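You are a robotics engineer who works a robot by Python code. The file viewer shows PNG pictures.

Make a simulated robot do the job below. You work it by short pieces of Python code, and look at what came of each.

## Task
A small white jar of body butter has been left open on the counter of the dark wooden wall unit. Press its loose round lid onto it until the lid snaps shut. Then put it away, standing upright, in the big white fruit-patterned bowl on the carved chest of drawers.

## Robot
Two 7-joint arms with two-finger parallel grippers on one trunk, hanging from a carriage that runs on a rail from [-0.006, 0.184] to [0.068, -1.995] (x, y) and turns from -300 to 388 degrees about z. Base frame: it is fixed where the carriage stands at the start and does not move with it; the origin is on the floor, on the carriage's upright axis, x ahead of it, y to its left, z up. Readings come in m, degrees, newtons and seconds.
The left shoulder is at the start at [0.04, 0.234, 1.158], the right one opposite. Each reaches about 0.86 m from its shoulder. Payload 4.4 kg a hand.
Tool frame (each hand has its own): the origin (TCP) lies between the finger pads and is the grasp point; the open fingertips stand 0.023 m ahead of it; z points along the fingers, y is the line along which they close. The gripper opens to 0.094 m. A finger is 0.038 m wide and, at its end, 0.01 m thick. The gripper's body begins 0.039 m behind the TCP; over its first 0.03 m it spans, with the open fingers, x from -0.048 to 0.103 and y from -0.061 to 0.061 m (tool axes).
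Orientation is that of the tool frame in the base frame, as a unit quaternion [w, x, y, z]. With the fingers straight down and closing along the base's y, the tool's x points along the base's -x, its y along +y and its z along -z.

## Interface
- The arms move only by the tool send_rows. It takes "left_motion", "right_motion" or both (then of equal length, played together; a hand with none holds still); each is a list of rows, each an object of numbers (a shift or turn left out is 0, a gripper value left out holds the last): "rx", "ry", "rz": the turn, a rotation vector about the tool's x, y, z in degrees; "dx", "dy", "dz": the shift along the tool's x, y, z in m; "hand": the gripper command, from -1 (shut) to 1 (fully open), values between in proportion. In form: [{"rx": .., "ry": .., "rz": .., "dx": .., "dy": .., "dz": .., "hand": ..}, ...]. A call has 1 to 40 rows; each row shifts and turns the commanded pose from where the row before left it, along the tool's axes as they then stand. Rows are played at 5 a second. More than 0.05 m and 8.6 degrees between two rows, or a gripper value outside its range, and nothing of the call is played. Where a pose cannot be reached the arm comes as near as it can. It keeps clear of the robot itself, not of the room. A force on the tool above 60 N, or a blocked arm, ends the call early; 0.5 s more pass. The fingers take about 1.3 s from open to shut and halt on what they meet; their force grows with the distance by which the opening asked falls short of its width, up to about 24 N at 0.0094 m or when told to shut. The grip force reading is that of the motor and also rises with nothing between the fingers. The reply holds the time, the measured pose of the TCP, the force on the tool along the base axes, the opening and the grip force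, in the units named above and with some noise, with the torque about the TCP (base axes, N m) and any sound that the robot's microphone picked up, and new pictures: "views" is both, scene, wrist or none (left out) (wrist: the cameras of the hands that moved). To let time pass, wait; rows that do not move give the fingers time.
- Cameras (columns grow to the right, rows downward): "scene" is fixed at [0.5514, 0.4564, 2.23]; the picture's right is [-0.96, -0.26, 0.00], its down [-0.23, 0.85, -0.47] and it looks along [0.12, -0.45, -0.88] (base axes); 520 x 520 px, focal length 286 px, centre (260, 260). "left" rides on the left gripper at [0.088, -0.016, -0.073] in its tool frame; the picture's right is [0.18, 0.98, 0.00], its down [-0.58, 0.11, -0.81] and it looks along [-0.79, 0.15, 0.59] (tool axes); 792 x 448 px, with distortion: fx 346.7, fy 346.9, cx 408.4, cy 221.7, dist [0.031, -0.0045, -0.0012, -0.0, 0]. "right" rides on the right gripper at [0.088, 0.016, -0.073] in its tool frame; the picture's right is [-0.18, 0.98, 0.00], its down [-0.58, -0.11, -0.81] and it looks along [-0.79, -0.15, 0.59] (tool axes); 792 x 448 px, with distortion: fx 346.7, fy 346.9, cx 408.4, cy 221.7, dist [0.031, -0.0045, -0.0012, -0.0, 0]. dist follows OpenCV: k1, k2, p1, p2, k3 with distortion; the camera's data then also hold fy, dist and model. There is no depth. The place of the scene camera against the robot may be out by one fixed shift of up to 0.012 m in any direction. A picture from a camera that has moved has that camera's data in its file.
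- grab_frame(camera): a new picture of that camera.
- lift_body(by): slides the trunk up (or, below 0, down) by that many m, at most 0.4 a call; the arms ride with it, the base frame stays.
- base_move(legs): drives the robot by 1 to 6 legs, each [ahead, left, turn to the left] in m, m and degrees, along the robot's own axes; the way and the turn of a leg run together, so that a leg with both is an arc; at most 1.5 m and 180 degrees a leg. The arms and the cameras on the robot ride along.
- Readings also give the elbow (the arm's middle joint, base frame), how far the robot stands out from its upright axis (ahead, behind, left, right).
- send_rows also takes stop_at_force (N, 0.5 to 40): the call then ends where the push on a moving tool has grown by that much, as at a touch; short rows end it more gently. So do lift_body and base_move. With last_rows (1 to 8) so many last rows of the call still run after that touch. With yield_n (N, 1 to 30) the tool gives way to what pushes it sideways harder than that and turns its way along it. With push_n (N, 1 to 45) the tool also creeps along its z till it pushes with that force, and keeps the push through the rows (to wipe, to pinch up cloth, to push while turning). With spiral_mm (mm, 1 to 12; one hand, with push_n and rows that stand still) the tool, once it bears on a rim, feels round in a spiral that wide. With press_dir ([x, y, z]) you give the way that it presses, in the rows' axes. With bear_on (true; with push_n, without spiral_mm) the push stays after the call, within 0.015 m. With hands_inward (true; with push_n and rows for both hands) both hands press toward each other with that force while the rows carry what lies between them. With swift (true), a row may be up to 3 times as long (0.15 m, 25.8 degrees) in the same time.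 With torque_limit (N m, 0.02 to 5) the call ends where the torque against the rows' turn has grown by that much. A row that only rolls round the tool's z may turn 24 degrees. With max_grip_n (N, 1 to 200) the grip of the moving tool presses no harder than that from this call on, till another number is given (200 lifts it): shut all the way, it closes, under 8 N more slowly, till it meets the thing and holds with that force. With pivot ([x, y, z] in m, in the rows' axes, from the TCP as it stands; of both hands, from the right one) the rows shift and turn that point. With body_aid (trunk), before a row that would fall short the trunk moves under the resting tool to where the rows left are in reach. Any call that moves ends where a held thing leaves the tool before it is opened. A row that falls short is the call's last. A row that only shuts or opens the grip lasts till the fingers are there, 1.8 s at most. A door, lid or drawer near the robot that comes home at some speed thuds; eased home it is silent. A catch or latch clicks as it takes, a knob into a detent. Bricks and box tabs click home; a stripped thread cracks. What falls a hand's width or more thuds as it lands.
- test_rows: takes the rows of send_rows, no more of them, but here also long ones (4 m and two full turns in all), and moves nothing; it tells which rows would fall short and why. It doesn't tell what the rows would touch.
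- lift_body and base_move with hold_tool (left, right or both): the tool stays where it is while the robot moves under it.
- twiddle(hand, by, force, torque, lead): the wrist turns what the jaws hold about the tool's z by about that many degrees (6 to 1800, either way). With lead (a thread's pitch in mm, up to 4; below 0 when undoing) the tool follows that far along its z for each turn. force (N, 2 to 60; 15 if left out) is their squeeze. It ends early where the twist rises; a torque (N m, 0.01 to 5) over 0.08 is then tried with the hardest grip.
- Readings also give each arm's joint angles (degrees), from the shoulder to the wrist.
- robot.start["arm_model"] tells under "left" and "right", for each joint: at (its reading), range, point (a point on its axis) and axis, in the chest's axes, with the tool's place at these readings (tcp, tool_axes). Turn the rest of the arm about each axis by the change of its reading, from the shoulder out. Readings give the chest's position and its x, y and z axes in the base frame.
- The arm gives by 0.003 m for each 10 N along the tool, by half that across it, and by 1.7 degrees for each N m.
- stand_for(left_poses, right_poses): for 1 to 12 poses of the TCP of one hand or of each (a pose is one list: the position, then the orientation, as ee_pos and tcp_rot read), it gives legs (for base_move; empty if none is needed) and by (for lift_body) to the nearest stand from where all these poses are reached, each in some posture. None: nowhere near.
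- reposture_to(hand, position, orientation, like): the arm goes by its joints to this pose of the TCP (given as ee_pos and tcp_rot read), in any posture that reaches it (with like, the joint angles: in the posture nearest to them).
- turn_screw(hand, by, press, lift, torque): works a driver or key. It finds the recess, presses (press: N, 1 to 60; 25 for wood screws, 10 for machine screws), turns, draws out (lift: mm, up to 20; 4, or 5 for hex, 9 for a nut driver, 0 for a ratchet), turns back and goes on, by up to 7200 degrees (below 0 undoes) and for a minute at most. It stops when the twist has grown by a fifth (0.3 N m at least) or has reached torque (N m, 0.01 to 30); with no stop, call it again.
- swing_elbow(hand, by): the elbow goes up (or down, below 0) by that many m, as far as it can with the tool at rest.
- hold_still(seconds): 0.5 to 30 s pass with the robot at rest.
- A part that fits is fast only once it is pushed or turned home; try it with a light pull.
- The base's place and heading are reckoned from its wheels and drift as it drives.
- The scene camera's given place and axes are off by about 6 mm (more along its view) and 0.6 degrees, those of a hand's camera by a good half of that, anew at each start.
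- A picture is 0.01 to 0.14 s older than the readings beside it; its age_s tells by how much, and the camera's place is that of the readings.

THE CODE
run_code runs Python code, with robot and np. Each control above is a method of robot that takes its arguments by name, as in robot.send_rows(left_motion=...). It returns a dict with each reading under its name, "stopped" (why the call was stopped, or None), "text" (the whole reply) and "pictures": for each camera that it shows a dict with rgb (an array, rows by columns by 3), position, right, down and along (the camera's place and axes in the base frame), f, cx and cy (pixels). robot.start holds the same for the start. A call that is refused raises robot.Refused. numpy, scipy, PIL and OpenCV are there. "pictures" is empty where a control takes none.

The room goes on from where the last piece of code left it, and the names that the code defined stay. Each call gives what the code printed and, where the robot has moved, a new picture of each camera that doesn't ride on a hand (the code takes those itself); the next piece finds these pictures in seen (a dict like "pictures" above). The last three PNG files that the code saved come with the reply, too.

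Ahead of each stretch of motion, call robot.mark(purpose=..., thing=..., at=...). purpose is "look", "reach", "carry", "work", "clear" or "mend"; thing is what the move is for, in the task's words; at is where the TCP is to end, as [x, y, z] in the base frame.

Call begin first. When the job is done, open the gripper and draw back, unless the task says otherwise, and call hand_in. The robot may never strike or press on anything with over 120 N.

Request:
begin()

```text
The code runs in /workdir/runs/start0.
time: 0.0
left_ee_pos: [0.3333, 0.47, 0.9347]
left_tcp_rot: [0.0, 0.0, 1.0, 0.0]
left_ft_force: [-0.1, 0.0, -0.1]
left_moment: [0.01, 0.0, -0.02]
left_finger_gap: 0.0939
left_gripper_force: 0.0
left_joint angles: [17.7, 97.5, -34.1, 124.9, 86.6, -72.6, 32.1]
left_elbow: [0.0561, 0.607, 1.1911]
right_ee_pos: [0.5774, 0.017, 0.9897]
right_tcp_rot: [0.0, 0.001, 1.0, 0.0]
right_ft_force: [-1.4, 0.5, 1.1]
right_moment: [0.03, -0.03, 0.0]
right_finger_gap: 0.0941
right_gripper_force: 0.0
right_joint angles: [91.2, 9.6, -93.0, 75.0, -88.1, 87.6, -114.6]
right_elbow: [0.4126, -0.2696, 1.1657]
trunk travel left (down, up): [-0.375, 0.395]
robot x, y, heading: [0.0006, -0.0007, -0.0]
stands out: [0.629, 0.094, 0.681, 0.334]
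chest position: [0.0002, 0.0004, 1.1573]
chest axes: [[1.0, 0.0, 0.0], [0.0, 1.0, 0.0], [0.0, 0.0, 1.0]]
at 0 s; pictures: scene
```

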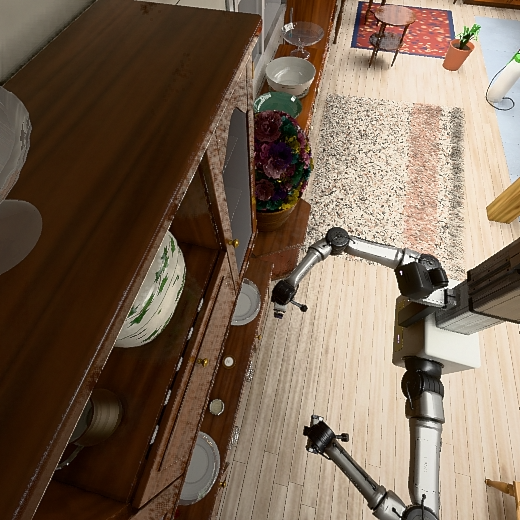

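```python
from PIL import Image
import json
print(robot.start.keys())
for k,v in robot.start.items():
    if k!='pictures' and k!='text': print(k, v)
P={}
for c in ['scene','left','right']:
    r=robot.grab_frame(camera=c)
    p=r['pictures'][c]
    P[c]=p
    print(c,{k:v for k,v in p.items() if k!='rgb'})
    im=Image.fromarray(p['rgb'])
    if c=='scene': im=im.resize((1560,1560),Image.LANCZOS)
    im.save(c+'.png')
```

```text
dict_keys(['stopped', 'text', 'time', 'left_ee_pos', 'left_tcp_rot', 'left_ft_force', 'left_moment', 'left_finger_gap', 'left_gripper_force', 'left_joint angles', 'left_elbow', 'right_ee_pos', 'right_tcp_rot', 'right_ft_force', 'right_moment', 'right_finger_gap', 'right_gripper_force', 'right_joint angles', 'right_elbow', 'trunk travel left (down, up)', 'robot x, y, heading', 'stands out', 'chest position', 'chest axes', 'pictures', 'arm_model'])
stopped None
time 0.0
left_ee_pos [0.3333, 0.47, 0.9347]
left_tcp_rot [0.0, 0.0, 1.0, 0.0]
left_ft_force [-0.1, 0.0, -0.1]
left_moment [0.01, 0.0, -0.02]
left_finger_gap 0.0939
left_gripper_force 0.0
left_joint angles [17.7, 97.5, -34.1, 124.9, 86.6, -72.6, 32.1]
left_elbow [0.0561, 0.607, 1.1911]
right_ee_pos [0.5774, 0.017, 0.9897]
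right_tcp_rot [0.0, 0.001, 1.0, 0.0]
right_ft_force [-1.4, 0.5, 1.1]
right_moment [0.03, -0.03, 0.0]
right_finger_gap 0.0941
right_gripper_force 0.0
right_joint angles [91.2, 9.6, -93.0, 75.0, -88.1, 87.6, -114.6]
right_elbow [0.4126, -0.2696, 1.1657]
trunk travel left (down, up) [-0.375, 0.395]
robot x, y, heading [0.0006, -0.0007, -0.0]
stands out [0.629, 0.094, 0.681, 0.334]
chest position [0.0002, 0.0004, 1.1573]
chest axes [[1.0, 0.0, 0.0], [0.0, 1.0, 0.0], [0.0, 0.0, 1.0]]
arm_model {'left': {'at': [17.69, 97.53, -34.09, 124.86, 86.61, -72.59, 32.05], 'range': [[-66.0, 170.0], [-23.0, 147.0], [-147.0, 147.0], [2.0, 144.0], [-164.0, 164.0], [-115.0, 115.0], [-172.0, 172.0]], 'point': [[0.04, 0.1614, 0.0], [0.04, 0.2343, 0.0], [0.0355, 0.3457, 0.014], [0.055, 0.6079, 0.0381], [0.1554, 0.5819, 0.0051], [0.3344, 0.4698, -0.0611], [0.3344, 0.4698, -0.1161]], 'axis': [[0.0, -1.0, 0.0], [0.9527, 0.0, 0.3039], [0.0398, -0.9914, -0.1248], [-0.2846, 0.1085, -0.9525], [-0.8087, 0.5064, 0.2993], [-0.5308, -0.8475, 0.0], [0.0, 0.0, 1.0]], 'slides': [False, False, False, False, False, False, False], 'tcp': [0.3344, 0.4698, -0.2231], 'tool_axes': [[-1.0, 0.0001, 0.0], [0.0001, 1.0, 0.0], [0.0, 0.0, -1.0]]}, 'right': {'at': [91.25, 9.56, -92.99, 75.02, -88.09, 87.6, -114.61], 'range': [[-66.0, 170.0], [-23.0, 147.0], [-147.0, 147.0], [2.0, 144.0], [-164.0, 164.0], [-115.0, 115.0], [-172.0, 172.0]], 'point': [[0.04, -0.1614, 0.0], [0.04, -0.2344, 0.0], [0.1508, -0.253, 0.0024], [0.4144, -0.2658, 0.0065], [0.4862, -0.1841, 0.0033], [0.5783, 0.017, -0.0059], [0.5783, 0.017, -0.0609]], 'axis': [[0.0, -1.0, 0.0], [0.0218, 0.0, -0.9998], [0.9859, -0.1661, 0.0215], [-0.0131, 0.0515, 0.9986], [0.4161, 0.9084, -0.0414], [-0.9092, 0.4164, 0.0], [0.0002, 0.0004, -1.0]], 'slides': [False, False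, False, False, False, False, False], 'tcp': [0.5783, 0.017, -0.1679], 'tool_axes': [[-1.0, 0.0, -0.0002], [0.0, 1.0, 0.0004], [0.0002, 0.0004, -1.0]]}}
scene {'position': array([0.5514, 0.4564, 2.23  ]), 'right': array([-0.9647, -0.2633,  0.    ]), 'down': array([-0.2323,  0.8511, -0.4708]), 'along': array([ 0.1239, -0.4542, -0.8823]), 'f': 285.5, 'cx': 260.0, 'cy': 260.0, 'age_s': 0.053}
left {'position': array([0.2466, 0.4548, 1.0083]), 'right': array([-0.1846,  0.9828, -0.0011]), 'down': array([0.5813, 0.1101, 0.8062]), 'along': array([ 0.7924,  0.1482, -0.5917]), 'f': 346.7, 'cx': 408.4, 'cy': 221.7, 'fy': 346.9, 'dist': array([ 0.031 , -0.0045, -0.0012, -0.    ,  0.    ]), 'model': 'radial', 'age_s': 0.045}
right {'position': array([0.4913, 0.0334, 1.0634]), 'right': array([0.1839, 0.9829, 0.0012]), 'down': array([ 0.5816, -0.1098,  0.8061]), 'along': array([ 0.7924, -0.1475, -0.5918]), 'f': 346.7, 'cx': 408.4, 'cy': 221.7, 'fy': 346.9, 'dist': array([ 0.031 , -0.0045, -0.0012, -0.    ,  0.    ]), 'model': 'radial', 'age_s': 0.02}
at 0 s; pictures: scene.png, left.png, right.png
```

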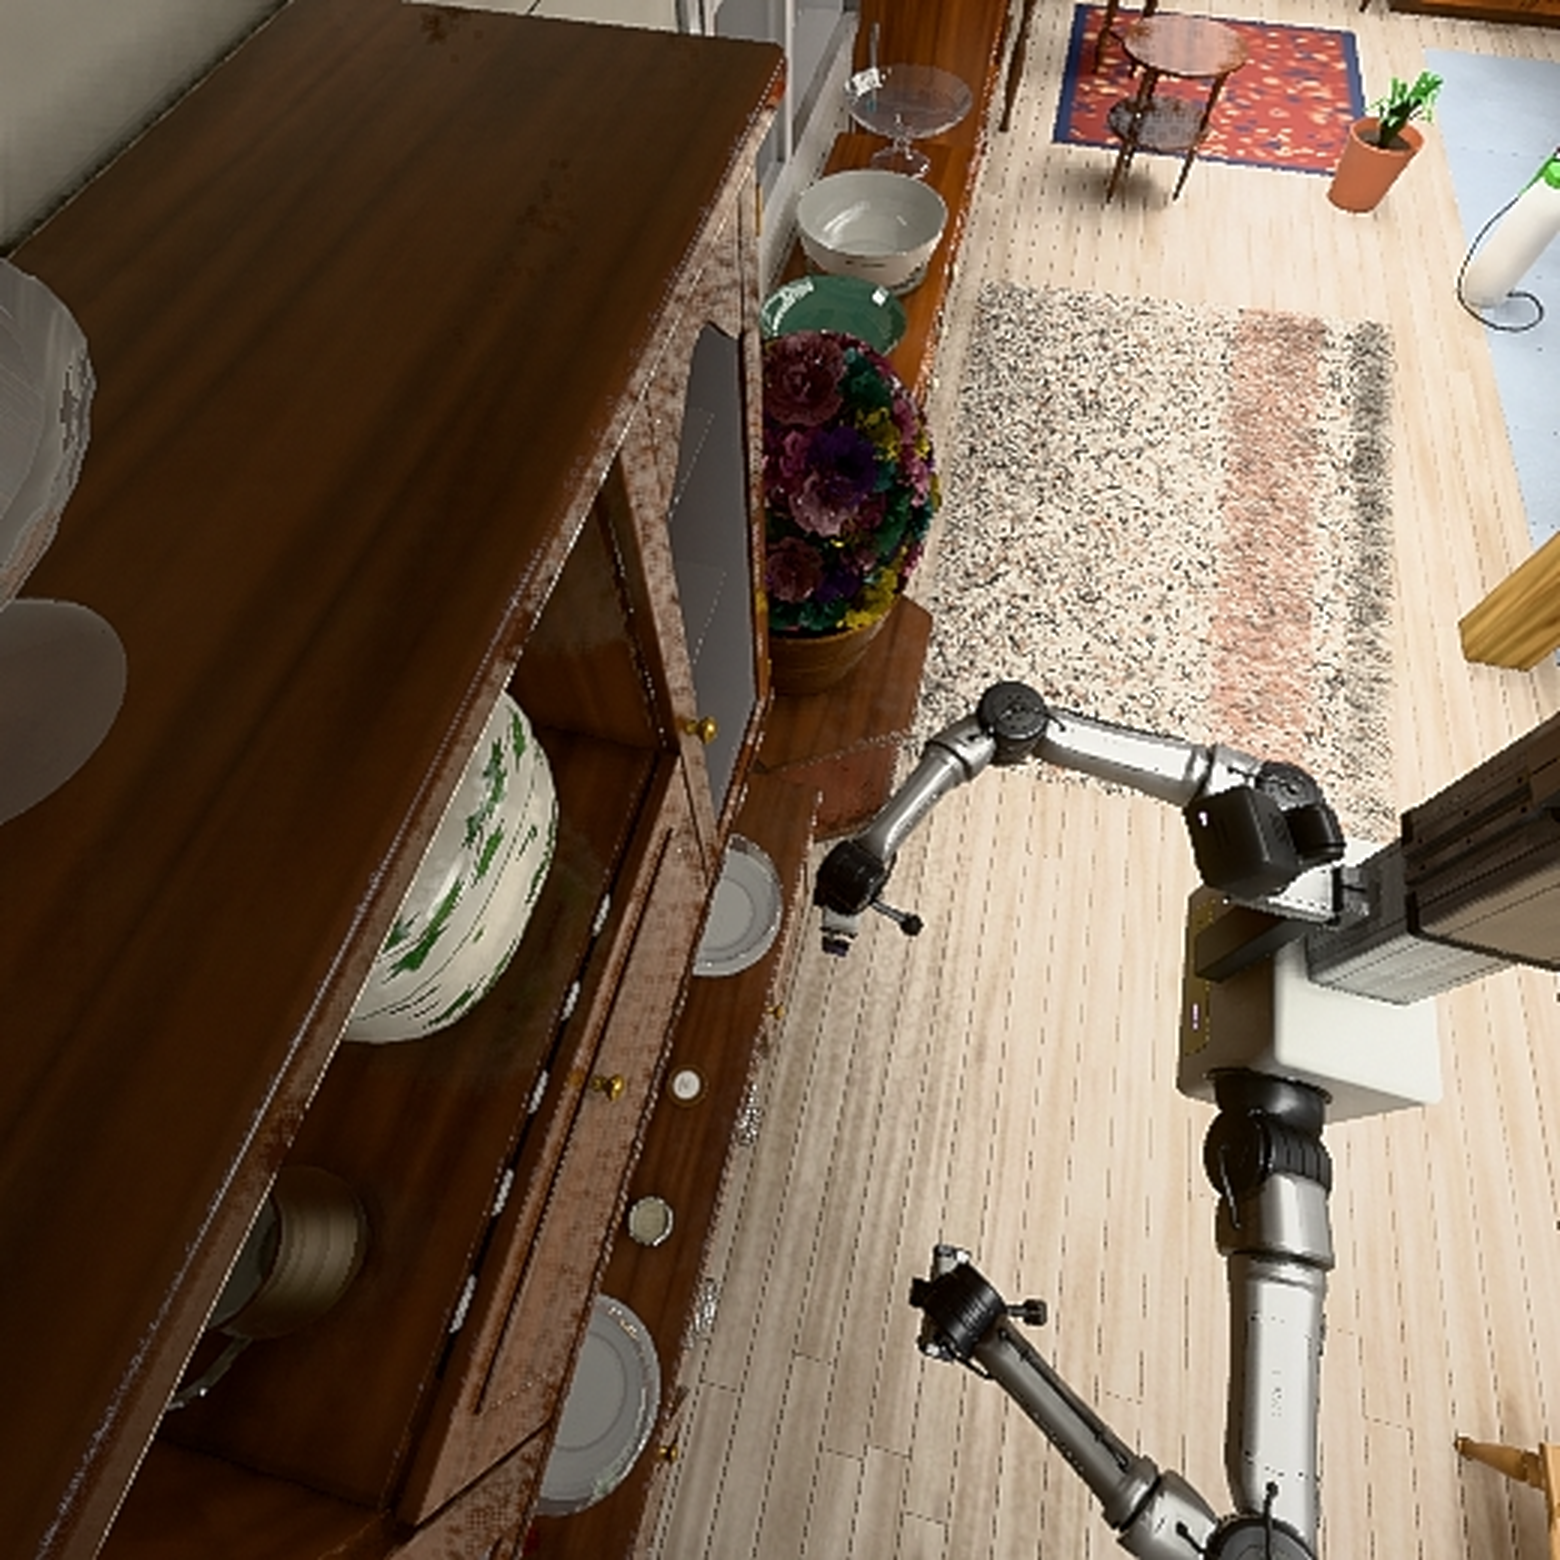

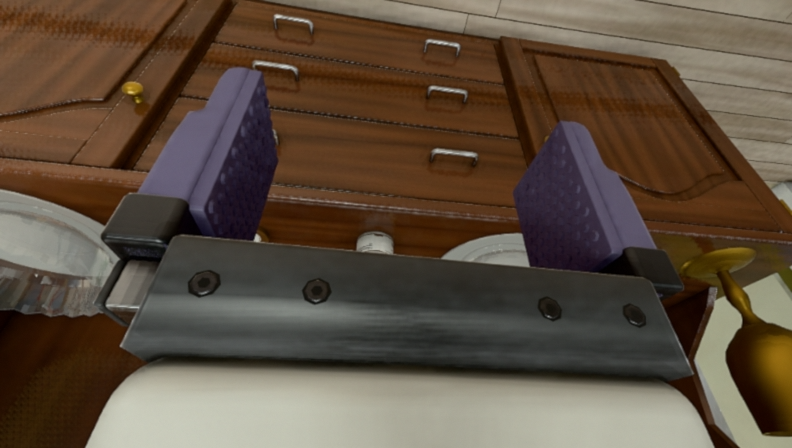

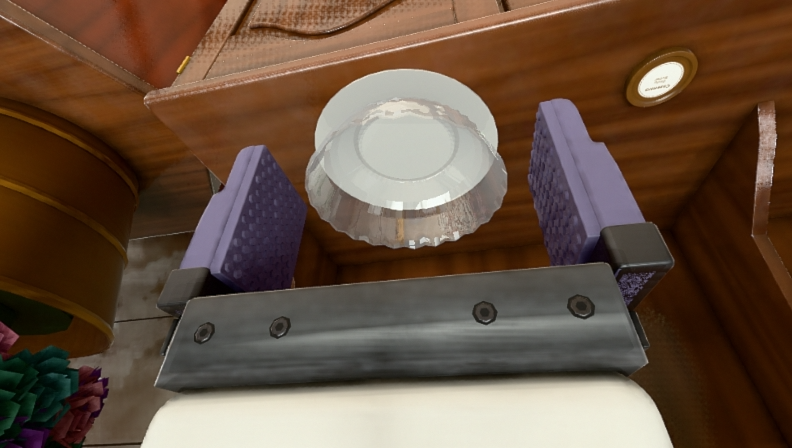

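```python
import cv2
from scipy.spatial.transform import Rotation as Rot
def ray(p,u,v):
    if 'dist' in p:
        K=np.array([[p['f'],0,p['cx']],[0,p['fy'],p['cy']],[0,0,1]])
        x,y=cv2.undistortPoints(np.array([[[u,v]]],float),K,np.array(p['dist'],float))[0,0]
    else:
        x,y=(u-p['cx'])/p['f'],(v-p['cy'])/p['f']
    d=np.array(p['along'])+x*np.array(p['right'])+y*np.array(p['down'])
    return np.array(p['position']),d/np.linalg.norm(d)
def proj(p,X):
    X=np.atleast_2d(np.array(X,float))-np.array(p['position'])
    c=np.stack([X@p['right'],X@p['down'],X@p['along']],1)
    if 'dist' in p:
        K=np.array([[p['f'],0,p['cx']],[0,p['fy'],p['cy']],[0,0,1]])
        return cv2.projectPoints(c,np.zeros(3),np.zeros(3),K,np.array(p['dist'],float))[0][:,0]
    return np.stack([p['cx']+p['f']*c[:,0]/c[:,2],p['cy']+p['f']*c[:,1]/c[:,2]],1)
def onz(p,u,v,z):
    o,d=ray(p,u,v); return o+d*(z-o[2])/d[2]
def tri(rs):
    A=np.zeros((3,3));b=np.zeros(3)
    for o,d in rs:
        M=np.eye(3)-np.outer(d,d);A+=M;b+=M@o
    X=np.linalg.solve(A,b)
    return X,[np.linalg.norm(np.cross(X-o,d)) for o,d in rs]
def crop(p,box,s,name,flip=False,gamma=1.0):
    a=p['rgb'] if isinstance(p,dict) else p
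    a=(255*(a/255.)**gamma).astype(np.uint8)
    im=Image.fromarray(a).crop(box); im=im.resize((im.width*s,im.height*s),Image.BICUBIC)
    if flip: im=im.rotate(180)
    im.save(name)
crop(P['scene'],(180,330,280,430),10,'a.png',gamma=0.7)
crop(P['right'],(600,20,730,130),8,'b.png')
crop(P['left'],(220,180,460,290),5,'c.png',gamma=0.8)
print(tri([ray(P['scene'],228.5,361),ray(P['right'],661,80)]))
print(tri([ray(P['scene'],216.5,407),ray(P['left'],375,250)]))
```

```text
(array([0.76864332, 0.27451548, 0.69614989]), [np.float64(0.0007237214181296411), np.float64(0.0007237214181295292)])
(array([0.75779007, 0.49070519, 0.69490532]), [np.float64(0.0013634692801660472), np.float64(0.001363469280165836)])
at 0 s; pictures: a.png, b.png, c.png
```

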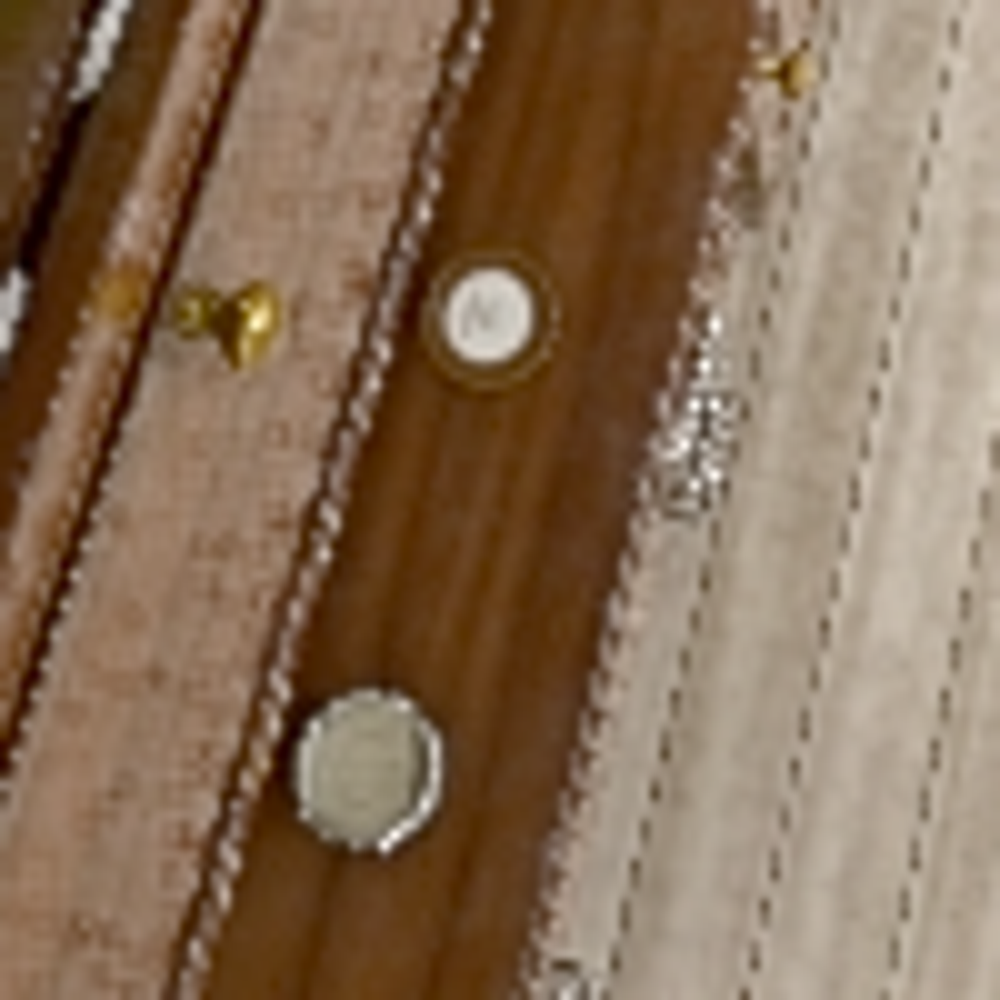

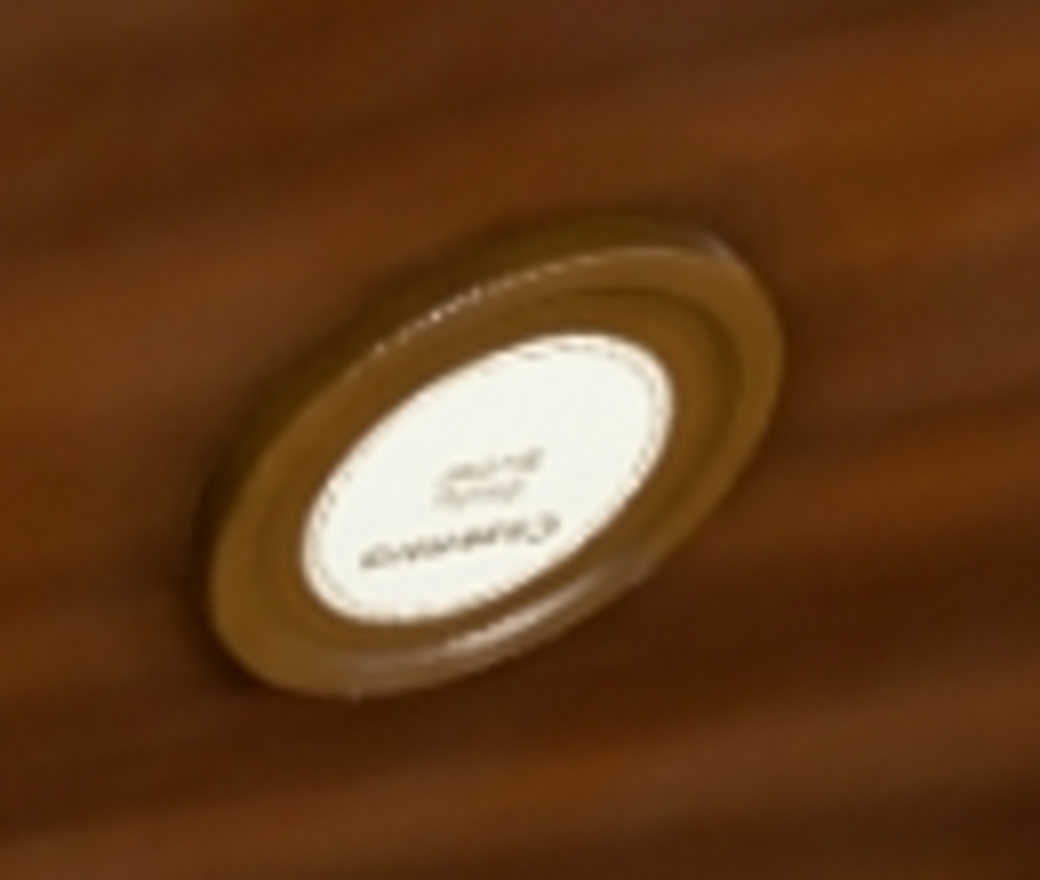

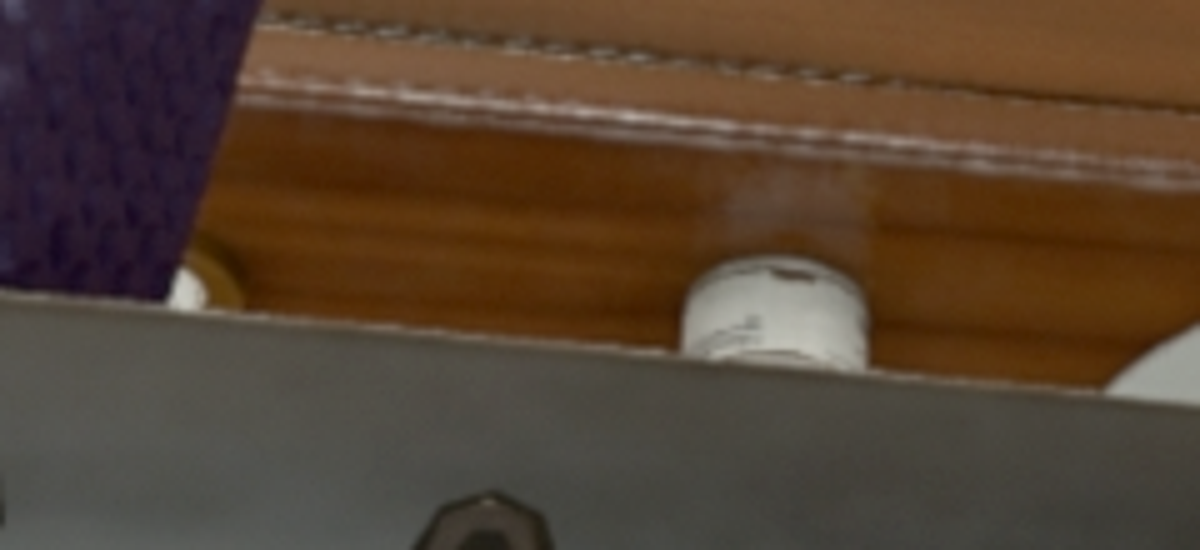

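```python
crop(P['right'],(0,0,792,448),2,'a.png',flip=True,gamma=0.6)
crop(P['left'],(0,0,792,448),2,'b.png',flip=True,gamma=0.6)
crop(P['scene'],(100,180,340,520),4,'c.png',gamma=0.6)
```

```text
at 0 s; pictures: a.png, b.png, c.png
```

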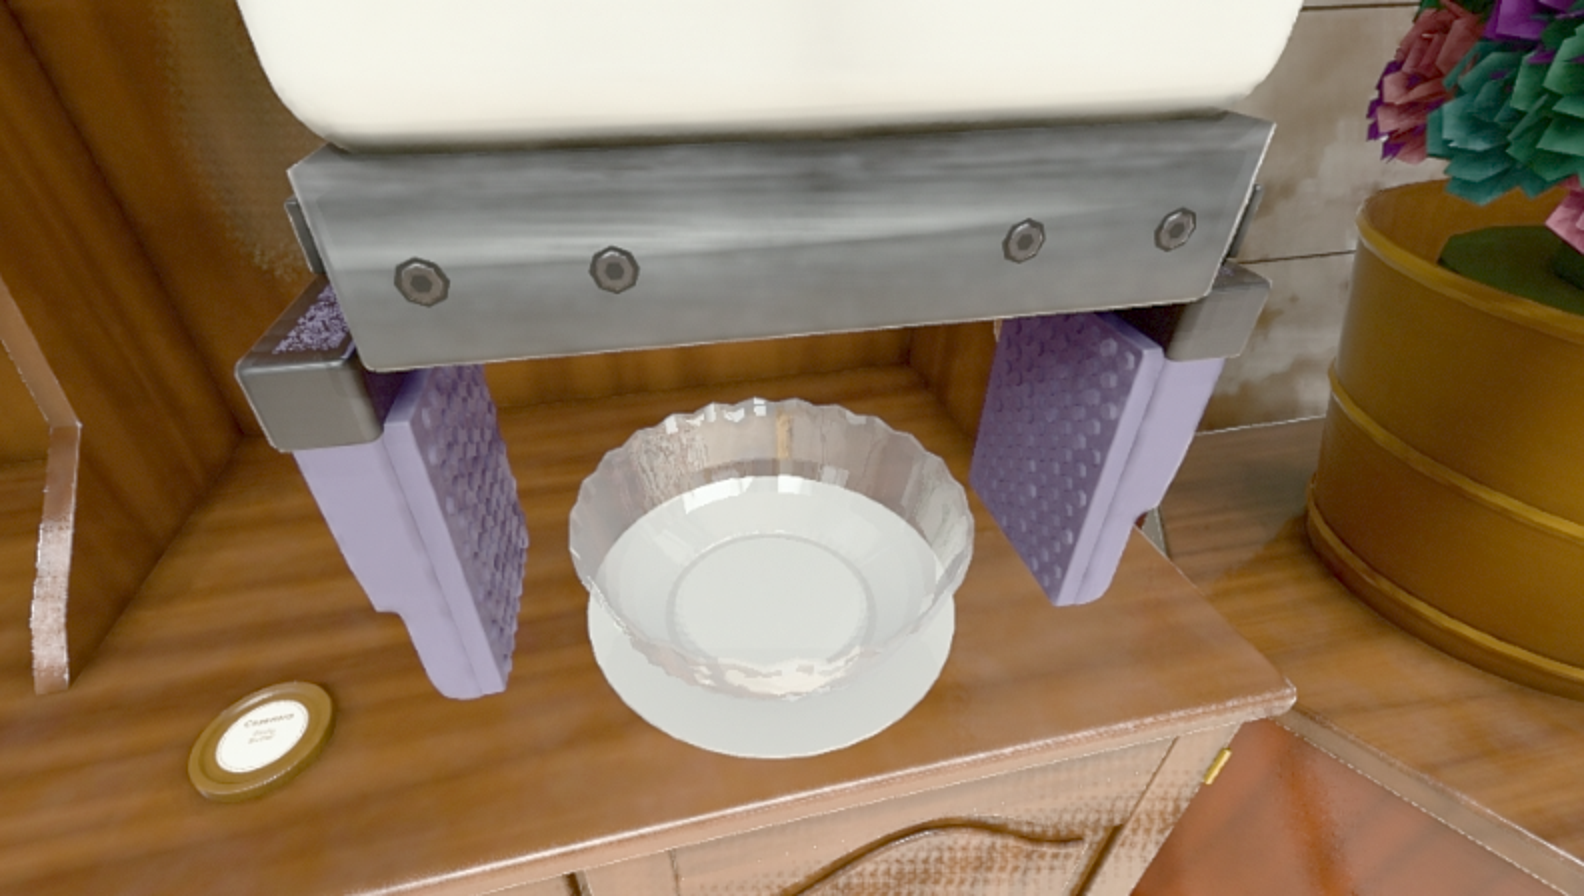

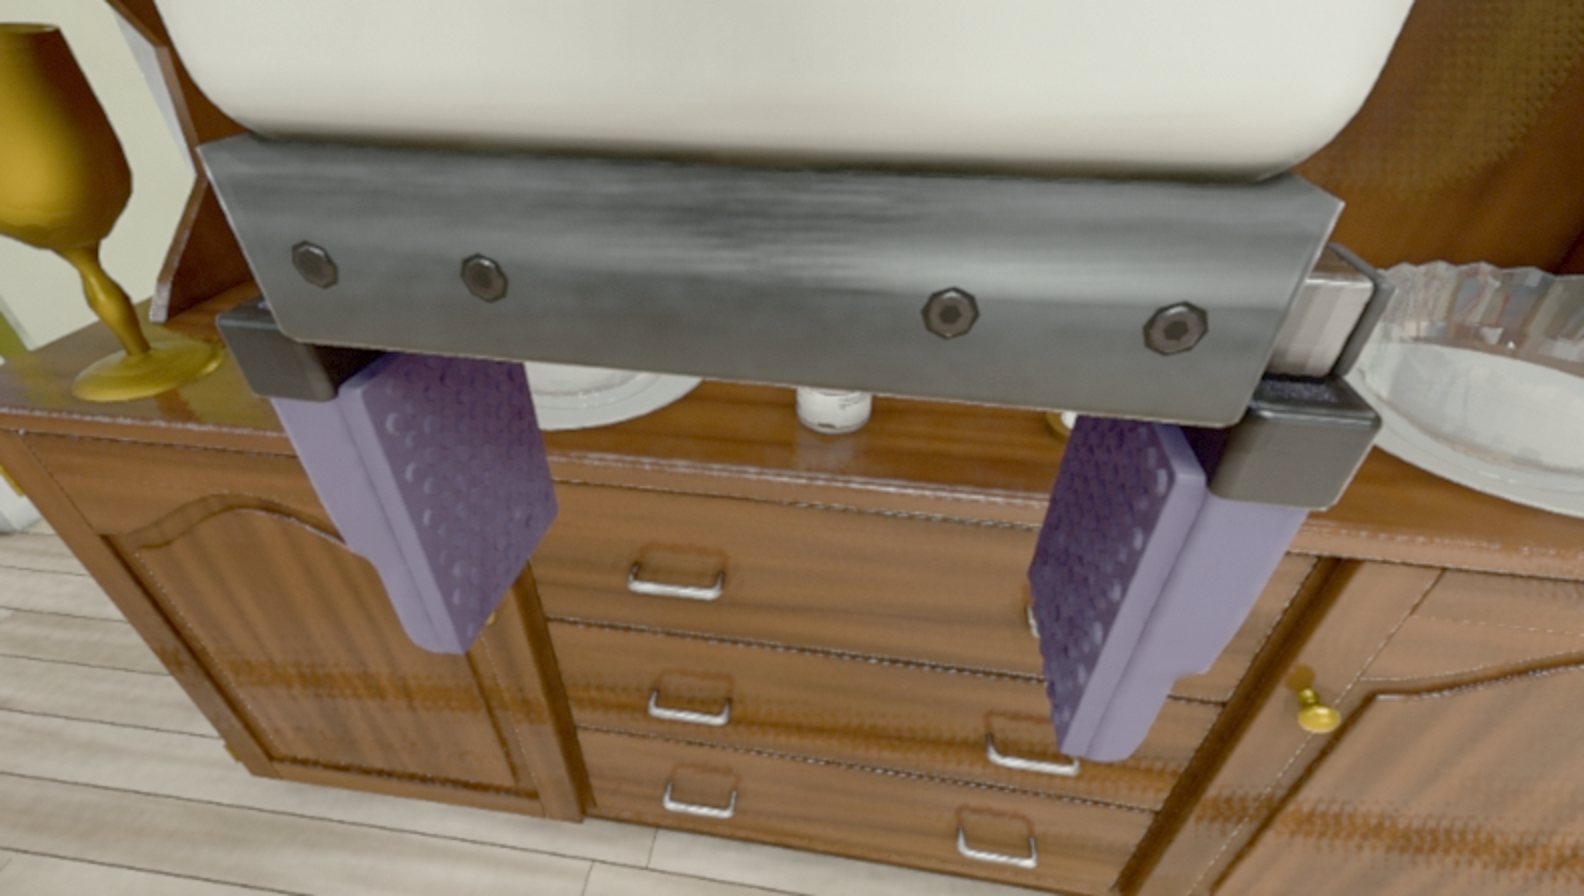

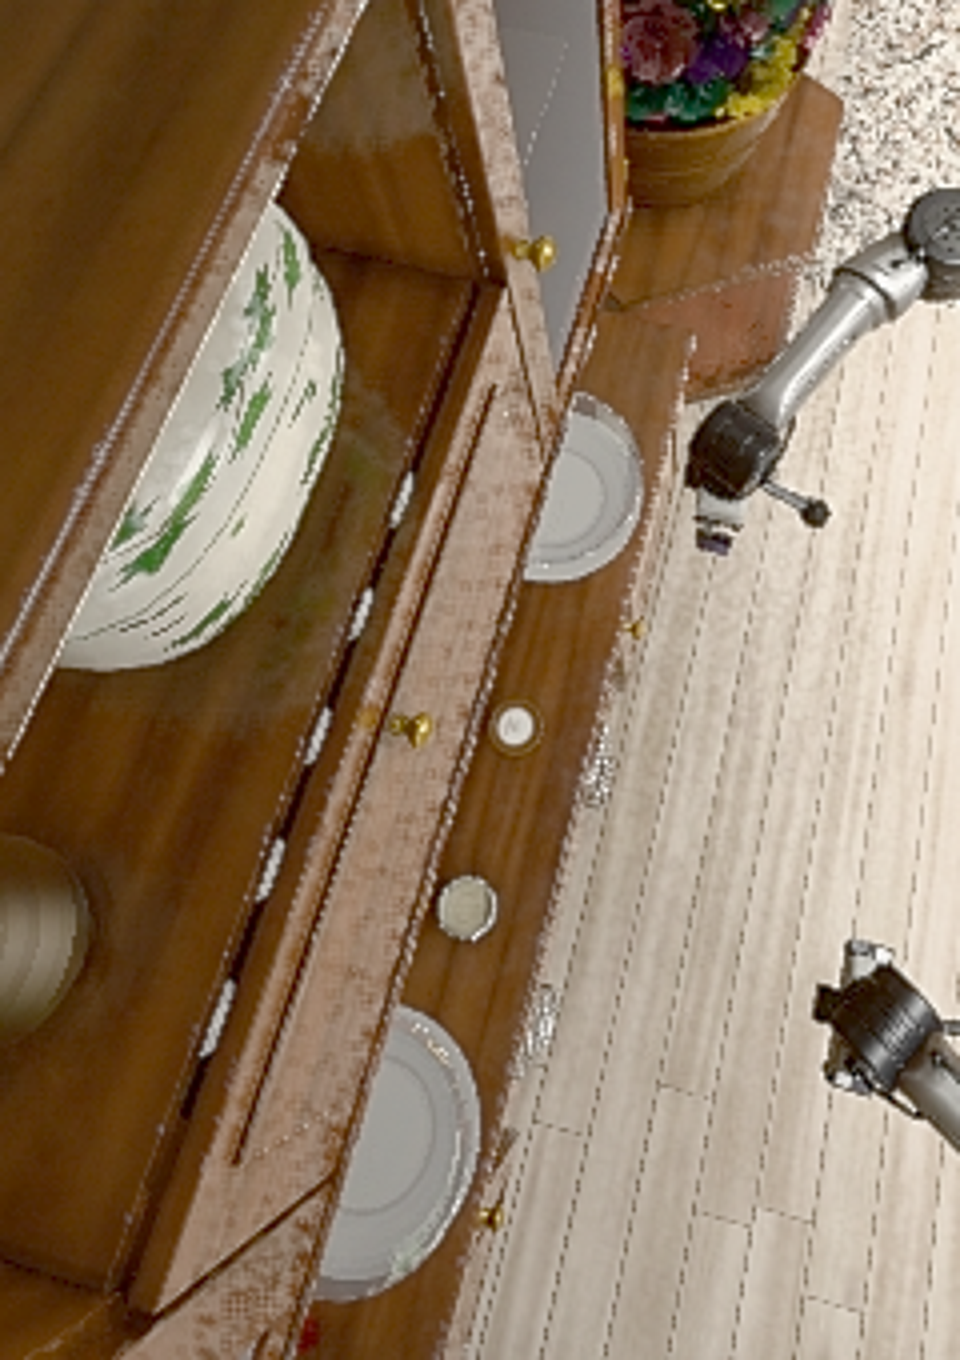

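```python
np.set_printoptions(precision=4,suppress=True)
def fl(u,v,s=2): return 792-u/s-0.5,448-v/s-0.5   # flipped, scaled -> raw px
R_,L_,S_=P['right'],P['left'],P['scene']
def sc(u,v): return 100+u/4-0.5,180+v/4-0.5
print('counter corner',tri([ray(R_,*fl(1292,692)),ray(S_,*sc(695,338))]))
print('knob',tri([ray(L_,*fl(1320,715)),ray(S_,*sc(636,630))]))
for z in (0.68,0.69):
    print(z)
    for n,uv in dict(corner=(1292,692),edge1=(400,885),divfoot=(52,692),divback=(243,437),backR=(910,365),sidefoot=(1150,530),sideR=(975,440)).items():
        print(n,onz(R_,*fl(*uv),z))
    for n,uv in dict(edgeL=(0,408),edgeM=(800,470),edgeR=(1584,552),jarfront=(833,434),sidefoot=(158,322)).items():
        print(n,onz(L_,*fl(*uv),z))
    for uv in [(695,338),(600,690),(520,1000),(440,1340)]: print('scene edge',onz(S_,*sc(*uv),z))
for z in (1.0,1.1,1.2,1.3):
    print(z,[onz(S_,*sc(*uv),z) for uv in [(628,210),(550,455),(490,680),(335,1178)]])
# lid outline
pts=[(210,590),(240,665),(300,692),(400,685),(520,645),(640,565),(740,465),(783,370),(760,285),(680,245),(560,262),(440,310),(320,410),(240,510)]
for z in (0.69,0.696,0.70):
    Q=np.array([onz(R_,600+u/8-0.5,20+v/8-0.5,z) for u,v in pts])[:,:2]
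    A=np.c_[2*Q,np.ones(len(Q))];s=np.linalg.lstsq(A,(Q**2).sum(1),rcond=None)[0]
    r=np.sqrt(s[2]+s[0]**2+s[1]**2);print(z,s[:2],2*r,np.std(np.linalg.norm(Q-s[:2],axis=1)))
```

```text
counter corner (array([ 0.6841, -0.3255,  0.6965]), [np.float64(0.002658021382906199), np.float64(0.002658021382906187)])
knob (array([0.6654, 0.0715, 0.4919]), [np.float64(0.0004132965247567178), np.float64(0.0004132965247566754)])
0.68
corner [ 0.6942 -0.3391  0.68  ]
edge1 [0.6793 0.185  0.68  ]
divfoot [0.8393 0.422  0.68  ]
divback [1.1205 0.4212 0.68  ]
backR [ 1.1363 -0.2511  0.68  ]
sidefoot [ 0.8434 -0.3454  0.68  ]
sideR [ 0.9862 -0.2611  0.68  ]
edgeL [0.6281 1.1868 0.68  ]
edgeM [0.6675 0.507  0.68  ]
edgeR [ 0.678  -0.0075  0.68  ]
jarfront [0.7208 0.4872 0.68  ]
sidefoot [0.7938 1.2031 0.68  ]
scene edge [ 0.6837 -0.3361  0.68  ]
scene edge [0.6781 0.2012 0.68  ]
scene edge [0.6702 0.5621 0.68  ]
scene edge [0.6555 0.8743 0.68  ]
0.69
corner [ 0.689  -0.3294  0.69  ]
edge1 [0.6744 0.1811 0.69  ]
divfoot [0.8303 0.4119 0.69  ]
divback [1.1041 0.4111 0.69  ]
backR [ 1.1194 -0.2437  0.69  ]
sidefoot [ 0.8342 -0.3355  0.69  ]
sideR [ 0.9733 -0.2535  0.69  ]
edgeL [0.6165 1.1645 0.69  ]
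edgeM [0.6547 0.5054 0.69  ]
edgeR [0.6649 0.0066 0.69  ]
jarfront [0.7063 0.4862 0.69  ]
sidefoot [0.7771 1.1803 0.69  ]
scene edge [ 0.6829 -0.331   0.69  ]
scene edge [0.6773 0.2028 0.69  ]
scene edge [0.6694 0.5614 0.69  ]
scene edge [0.6549 0.8716 0.69  ]
1.0 [array([ 0.7846, -0.3298,  1.    ]), array([0.7805, 0.0182, 1.    ]), array([0.7658, 0.2745, 1.    ]), array([0.7596, 0.7099, 1.    ])]
1.1 [array([ 0.7656, -0.2659,  1.1   ]), array([0.7619, 0.0538, 1.1   ]), array([0.7483, 0.2892, 1.1   ]), array([0.7427, 0.6893, 1.1   ])]
1.2 [array([ 0.7467, -0.202 ,  1.2   ]), array([0.7433, 0.0894, 1.2   ]), array([0.7309, 0.304 , 1.2   ]), array([0.7258, 0.6687, 1.2   ])]
1.3 [array([ 0.7277, -0.138 ,  1.3   ]), array([0.7246, 0.1251, 1.3   ]), array([0.7135, 0.3188, 1.3   ]), array([0.7088, 0.648 , 1.3   ])]
0.69 [0.7741 0.2775] 0.06821675380751543 0.0008723866609819536
0.696 [0.7696 0.2736] 0.06712060886148966 0.0008583686642870132
0.7 [0.7666 0.271 ] 0.06638984556413748 0.0008490233331570429
at 0 s; pictures: none, as the robot has not moved
```

```python
def q_of(Rm):
    x,y,z,w=Rot.from_matrix(Rm).as_quat(); return [w,x,y,z]
def R_of(q): return Rot.from_quat([q[1],q[2],q[3],q[0]]).as_matrix()
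R0=np.diag([-1.,1,-1])
def Rdown(yaw): return Rot.from_euler('z',yaw,degrees=True).as_matrix()@R0
poses=[[0.77,0.274,0.705]+q_of(Rdown(-10)),[0.77,0.274,0.8]+q_of(Rdown(-10)),[0.755,0.49,0.72]+q_of(Rdown(-10)),[0.755,0.49,0.80]+q_of(Rdown(-10))]
print(robot.stand_for(left_poses=poses))
for uv in [(52,692),(50,600),(50,540),(65,430),(30,360),(0,300)]:
    o,d=ray(R_,*fl(*uv)); print('divider',o+d*(0.415-o[1])/d[1])
for z in (0.7,0.8,0.9,1.0):
    print(z,'bowl rim L,R,near,far',[onz(S_,u/3,v/3,z) for u,v in [(797,212),(948,215),(868,256),(875,170)]])
    print('  chest edge',onz(S_,925/3,370/3,z),onz(S_,975/3,150/3,z))
print('table',onz(S_,1185/3,75/3,0.6), 'flowers',onz(S_,940/3,490/3,1.05))
crop(S_,(240,10,340,130),10,'a.png',gamma=0.8)
```

```text
{'stopped': None, 'text': 'legs: [[-0.0061, 0.1811, 0.0], [0.0, 0.0, -60.0]]\nby: -0.2', 'legs': [[-0.0061, 0.1811, 0.0], [0.0, 0.0, -60.0]], 'by': -0.2, 'pictures': {}}
divider [0.8331 0.415  0.6869]
divider [0.8703 0.415  0.7284]
divider [0.896  0.415  0.7553]
divider [0.9541 0.415  0.7997]
divider [0.9643 0.415  0.8461]
divider [0.9725 0.415  0.8827]
0.7 bowl rim L,R,near,far [array([ 1.246 , -2.2914,  0.7   ]), array([ 0.7867, -2.3997,  0.7   ]), array([ 0.9811, -2.1232,  0.7   ]), array([ 1.0614, -2.5912,  0.7   ])]
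  chest edge [ 0.7186 -1.6541  0.7   ] [ 0.7659 -2.7982  0.7   ]
0.8 bowl rim L,R,near,far [array([ 1.2006, -2.1118,  0.8   ]), array([ 0.7713, -2.2131,  0.8   ]), array([ 0.953 , -1.9546,  0.8   ]), array([ 1.0281, -2.392 ,  0.8   ])]
  chest edge [ 0.7077 -1.5162  0.8   ] [ 0.7519 -2.5855  0.8   ]
0.9 bowl rim L,R,near,far [array([ 1.1552, -1.9322,  0.9   ]), array([ 0.7559, -2.0264,  0.9   ]), array([ 0.9249, -1.786 ,  0.9   ]), array([ 0.9948, -2.1928,  0.9   ])]
  chest edge [ 0.6967 -1.3782  0.9   ] [ 0.7378 -2.3728  0.9   ]
1.0 bowl rim L,R,near,far [array([ 1.1098, -1.7526,  1.    ]), array([ 0.7405, -1.8397,  1.    ]), array([ 0.8969, -1.6174,  1.    ]), array([ 0.9614, -1.9936,  1.    ])]
  chest edge [ 0.6858 -1.2403  1.    ] [ 0.7238 -2.16    1.    ]
table [ 0.0867 -3.758   0.6   ] flowers [ 0.5879 -0.8357  1.05  ]
at 0 s; pictures: scene, a.png
```

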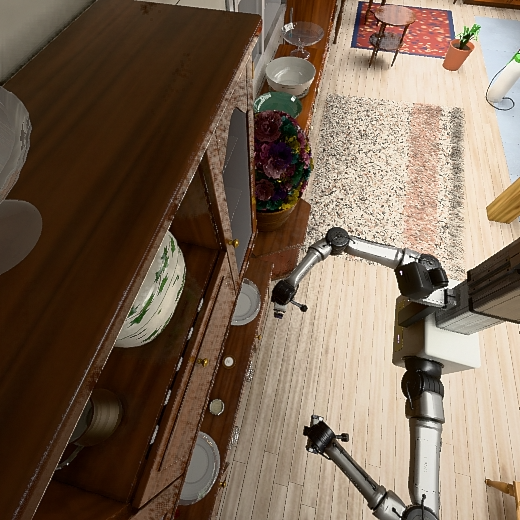

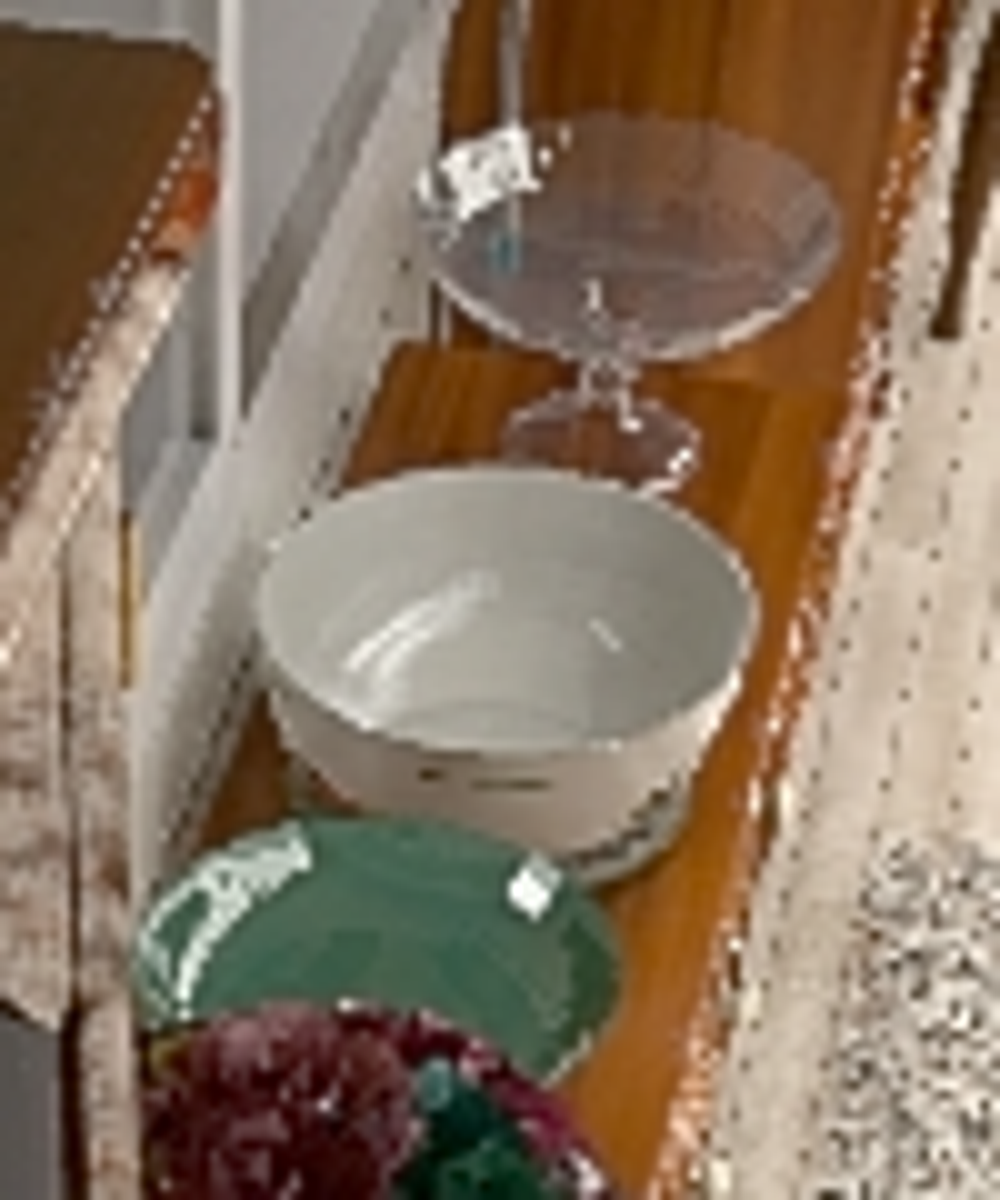

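```python
from scipy.optimize import least_squares
AM=robot.start['arm_model']
def fk(side,q,chest,Rc):
    m=AM[side];T=np.eye(4);pts=[]
    for i in range(7):
        a=np.array(m['axis'][i]);a=a/np.linalg.norm(a);p=np.array(m['point'][i])
        pts.append(T[:3,:3]@p+T[:3,3])
        Rj=Rot.from_rotvec(a*np.radians(q[i]-m['at'][i])).as_matrix()
        M=np.eye(4);M[:3,:3]=Rj;M[:3,3]=p-Rj@p;T=T@M
    tcp=T[:3,:3]@np.array(m['tcp'])+T[:3,3];Rt=T[:3,:3]@np.array(m['tool_axes']).T
    return chest+Rc@tcp,Rc@Rt,np.array([chest+Rc@p for p in pts])
def ik(side,pos,Rt,chest,Rc,q0):
    rg=np.array(AM[side]['range']);q0=np.array(q0,float)
    def f(q):
        p,Rr,_=fk(side,q,chest,Rc)
        return np.r_[(p-pos)*1000,Rot.from_matrix(Rr@Rt.T).as_rotvec()*300,(q-q0)*0.01]
    s=least_squares(f,np.clip(q0,rg[:,0]+1.1,rg[:,1]-1.1),bounds=(rg[:,0]+1,rg[:,1]-1))
    return s.x,np.linalg.norm(s.fun[:6])
def Rz(a): return Rot.from_euler('z',a,degrees=True).as_matrix()
for hd,dz in [(-60,0),(-60,-0.1)]:
    ch=np.array([-0.006,0.181,1.157+dz]);Rc=Rz(hd)
    q=np.array(AM['left']['at']);p0,Rr,_=fk('left',q,ch,Rc);print('start',p0)
    for tgt,yaw in [([0.68,0.2,0.85],-35),([0.77,0.274,0.79],-15),([0.77,0.274,0.705],-15),([0.755,0.49,0.79],-15),([0.755,0.49,0.73],-15)]:
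        q,e=ik('left',np.array(tgt),Rdown(yaw),ch,Rc,q);print(hd,dz,tgt,q.round(0),round(e,2),'elbow',fk('left',q,ch,Rc)[2][3])
```

```text
start [0.5681 0.1263 0.9339]
-60 0 [0.68, 0.2, 0.85] [ 13.  98. -46. 102.  92. -56.  33.] 0.0 elbow [0.5477 0.4382 1.1929]
-60 0 [0.77, 0.274, 0.79] [ 11.  91. -48.  76. 101. -53.  27.] 0.0 elbow [0.5535 0.4301 1.141 ]
-60 0 [0.77, 0.274, 0.705] [ 12.  79. -50.  65.  96. -51.  24.] 0.0 elbow [0.5509 0.4108 1.0677]
-60 0 [0.755, 0.49, 0.79] [ 22. 100. -91.  67. 146. -38. -17.] 0.01 elbow [0.5337 0.4629 1.1913]
-60 0 [0.755, 0.49, 0.73] [ 20.  92. -94.  59. 153. -36. -23.] 0.0 elbow [0.5441 0.4474 1.1384]
start [0.5681 0.1263 0.8339]
-60 -0.1 [0.68, 0.2, 0.85] [ 22. 107. -45. 107. 100. -65.  30.] 0.0 elbow [0.5271 0.4562 1.1459]
-60 -0.1 [0.77, 0.274, 0.79] [ 20. 101. -52.  84. 106. -60.  28.] 0.0 elbow [0.5406 0.4476 1.1077]
-60 -0.1 [0.77, 0.274, 0.705] [ 17.  92. -54.  78. 102. -54.  28.] 0.0 elbow [0.5522 0.4332 1.0519]
-60 -0.1 [0.755, 0.49, 0.79] [ 37. 112. -91.  75. 129. -50.  -7.] 0.0 elbow [0.4927 0.5025 1.147 ]
-60 -0.1 [0.755, 0.49, 0.73] [ 38. 106. -98.  71. 133. -44. -10.] 0.0 elbow [0.5122 0.4896 1.1112]
at 0 s; pictures: none, as the robot has not moved
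```

```python
robot.mark(purpose="reach",thing="loose round lid",at=[0.57,0.12,0.935])
v=Rz(30)@np.array([-0.0058,0.178,0])/0.955
r=robot.base_move(legs=[[float(v[0]),float(v[1]),-60.0]])
print(r['text'])
def shot(c='left'):
    g=robot.grab_frame(camera=c);return g['pictures'][c]
L1=shot();crop(L1,(0,0,792,448),2,'a.png',flip=True,gamma=0.8)
R1=shot('right');crop(R1,(0,0,792,448),2,'b.png',flip=True,gamma=0.8)
```

```text
time: 3.2
left_ee_pos: [0.5665, 0.1167, 0.9351]
left_tcp_rot: [0.0, 0.506, 0.862, -0.001]
left_ft_force: [0.9, -0.3, -0.4]
left_moment: [-0.02, 0.01, 0.01]
left_finger_gap: 0.0939
left_gripper_force: 0.1
left_joint angles: [17.7, 97.5, -34.1, 124.9, 86.6, -72.6, 32.1]
left_elbow: [0.5513, 0.4283, 1.1969]
right_ee_pos: [0.2913, -0.3169, 0.9895]
right_tcp_rot: [0.0, 0.505, 0.863, 0.0]
right_ft_force: [0.7, -0.1, -0.4]
right_moment: [0.01, -0.01, -0.01]
right_finger_gap: 0.0941
right_gripper_force: 0.0
right_joint angles: [91.2, 9.6, -93.0, 75.0, -88.1, 87.6, -114.6]
right_elbow: [-0.0378, -0.3153, 1.1658]
trunk travel left (down, up): [-0.375, 0.395]
robot x, y, heading: [-0.0031, 0.1775, -60.6]
stands out: [0.629, 0.094, 0.681, 0.334]
chest position: [-0.0053, 0.1792, 1.1576]
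chest axes: [[0.4887, -0.8725, -0.0003], [0.8725, 0.4887, 0.0003], [-0.0001, -0.0004, 1.0]]
at 3 s; pictures: scene, a.png, b.png
```

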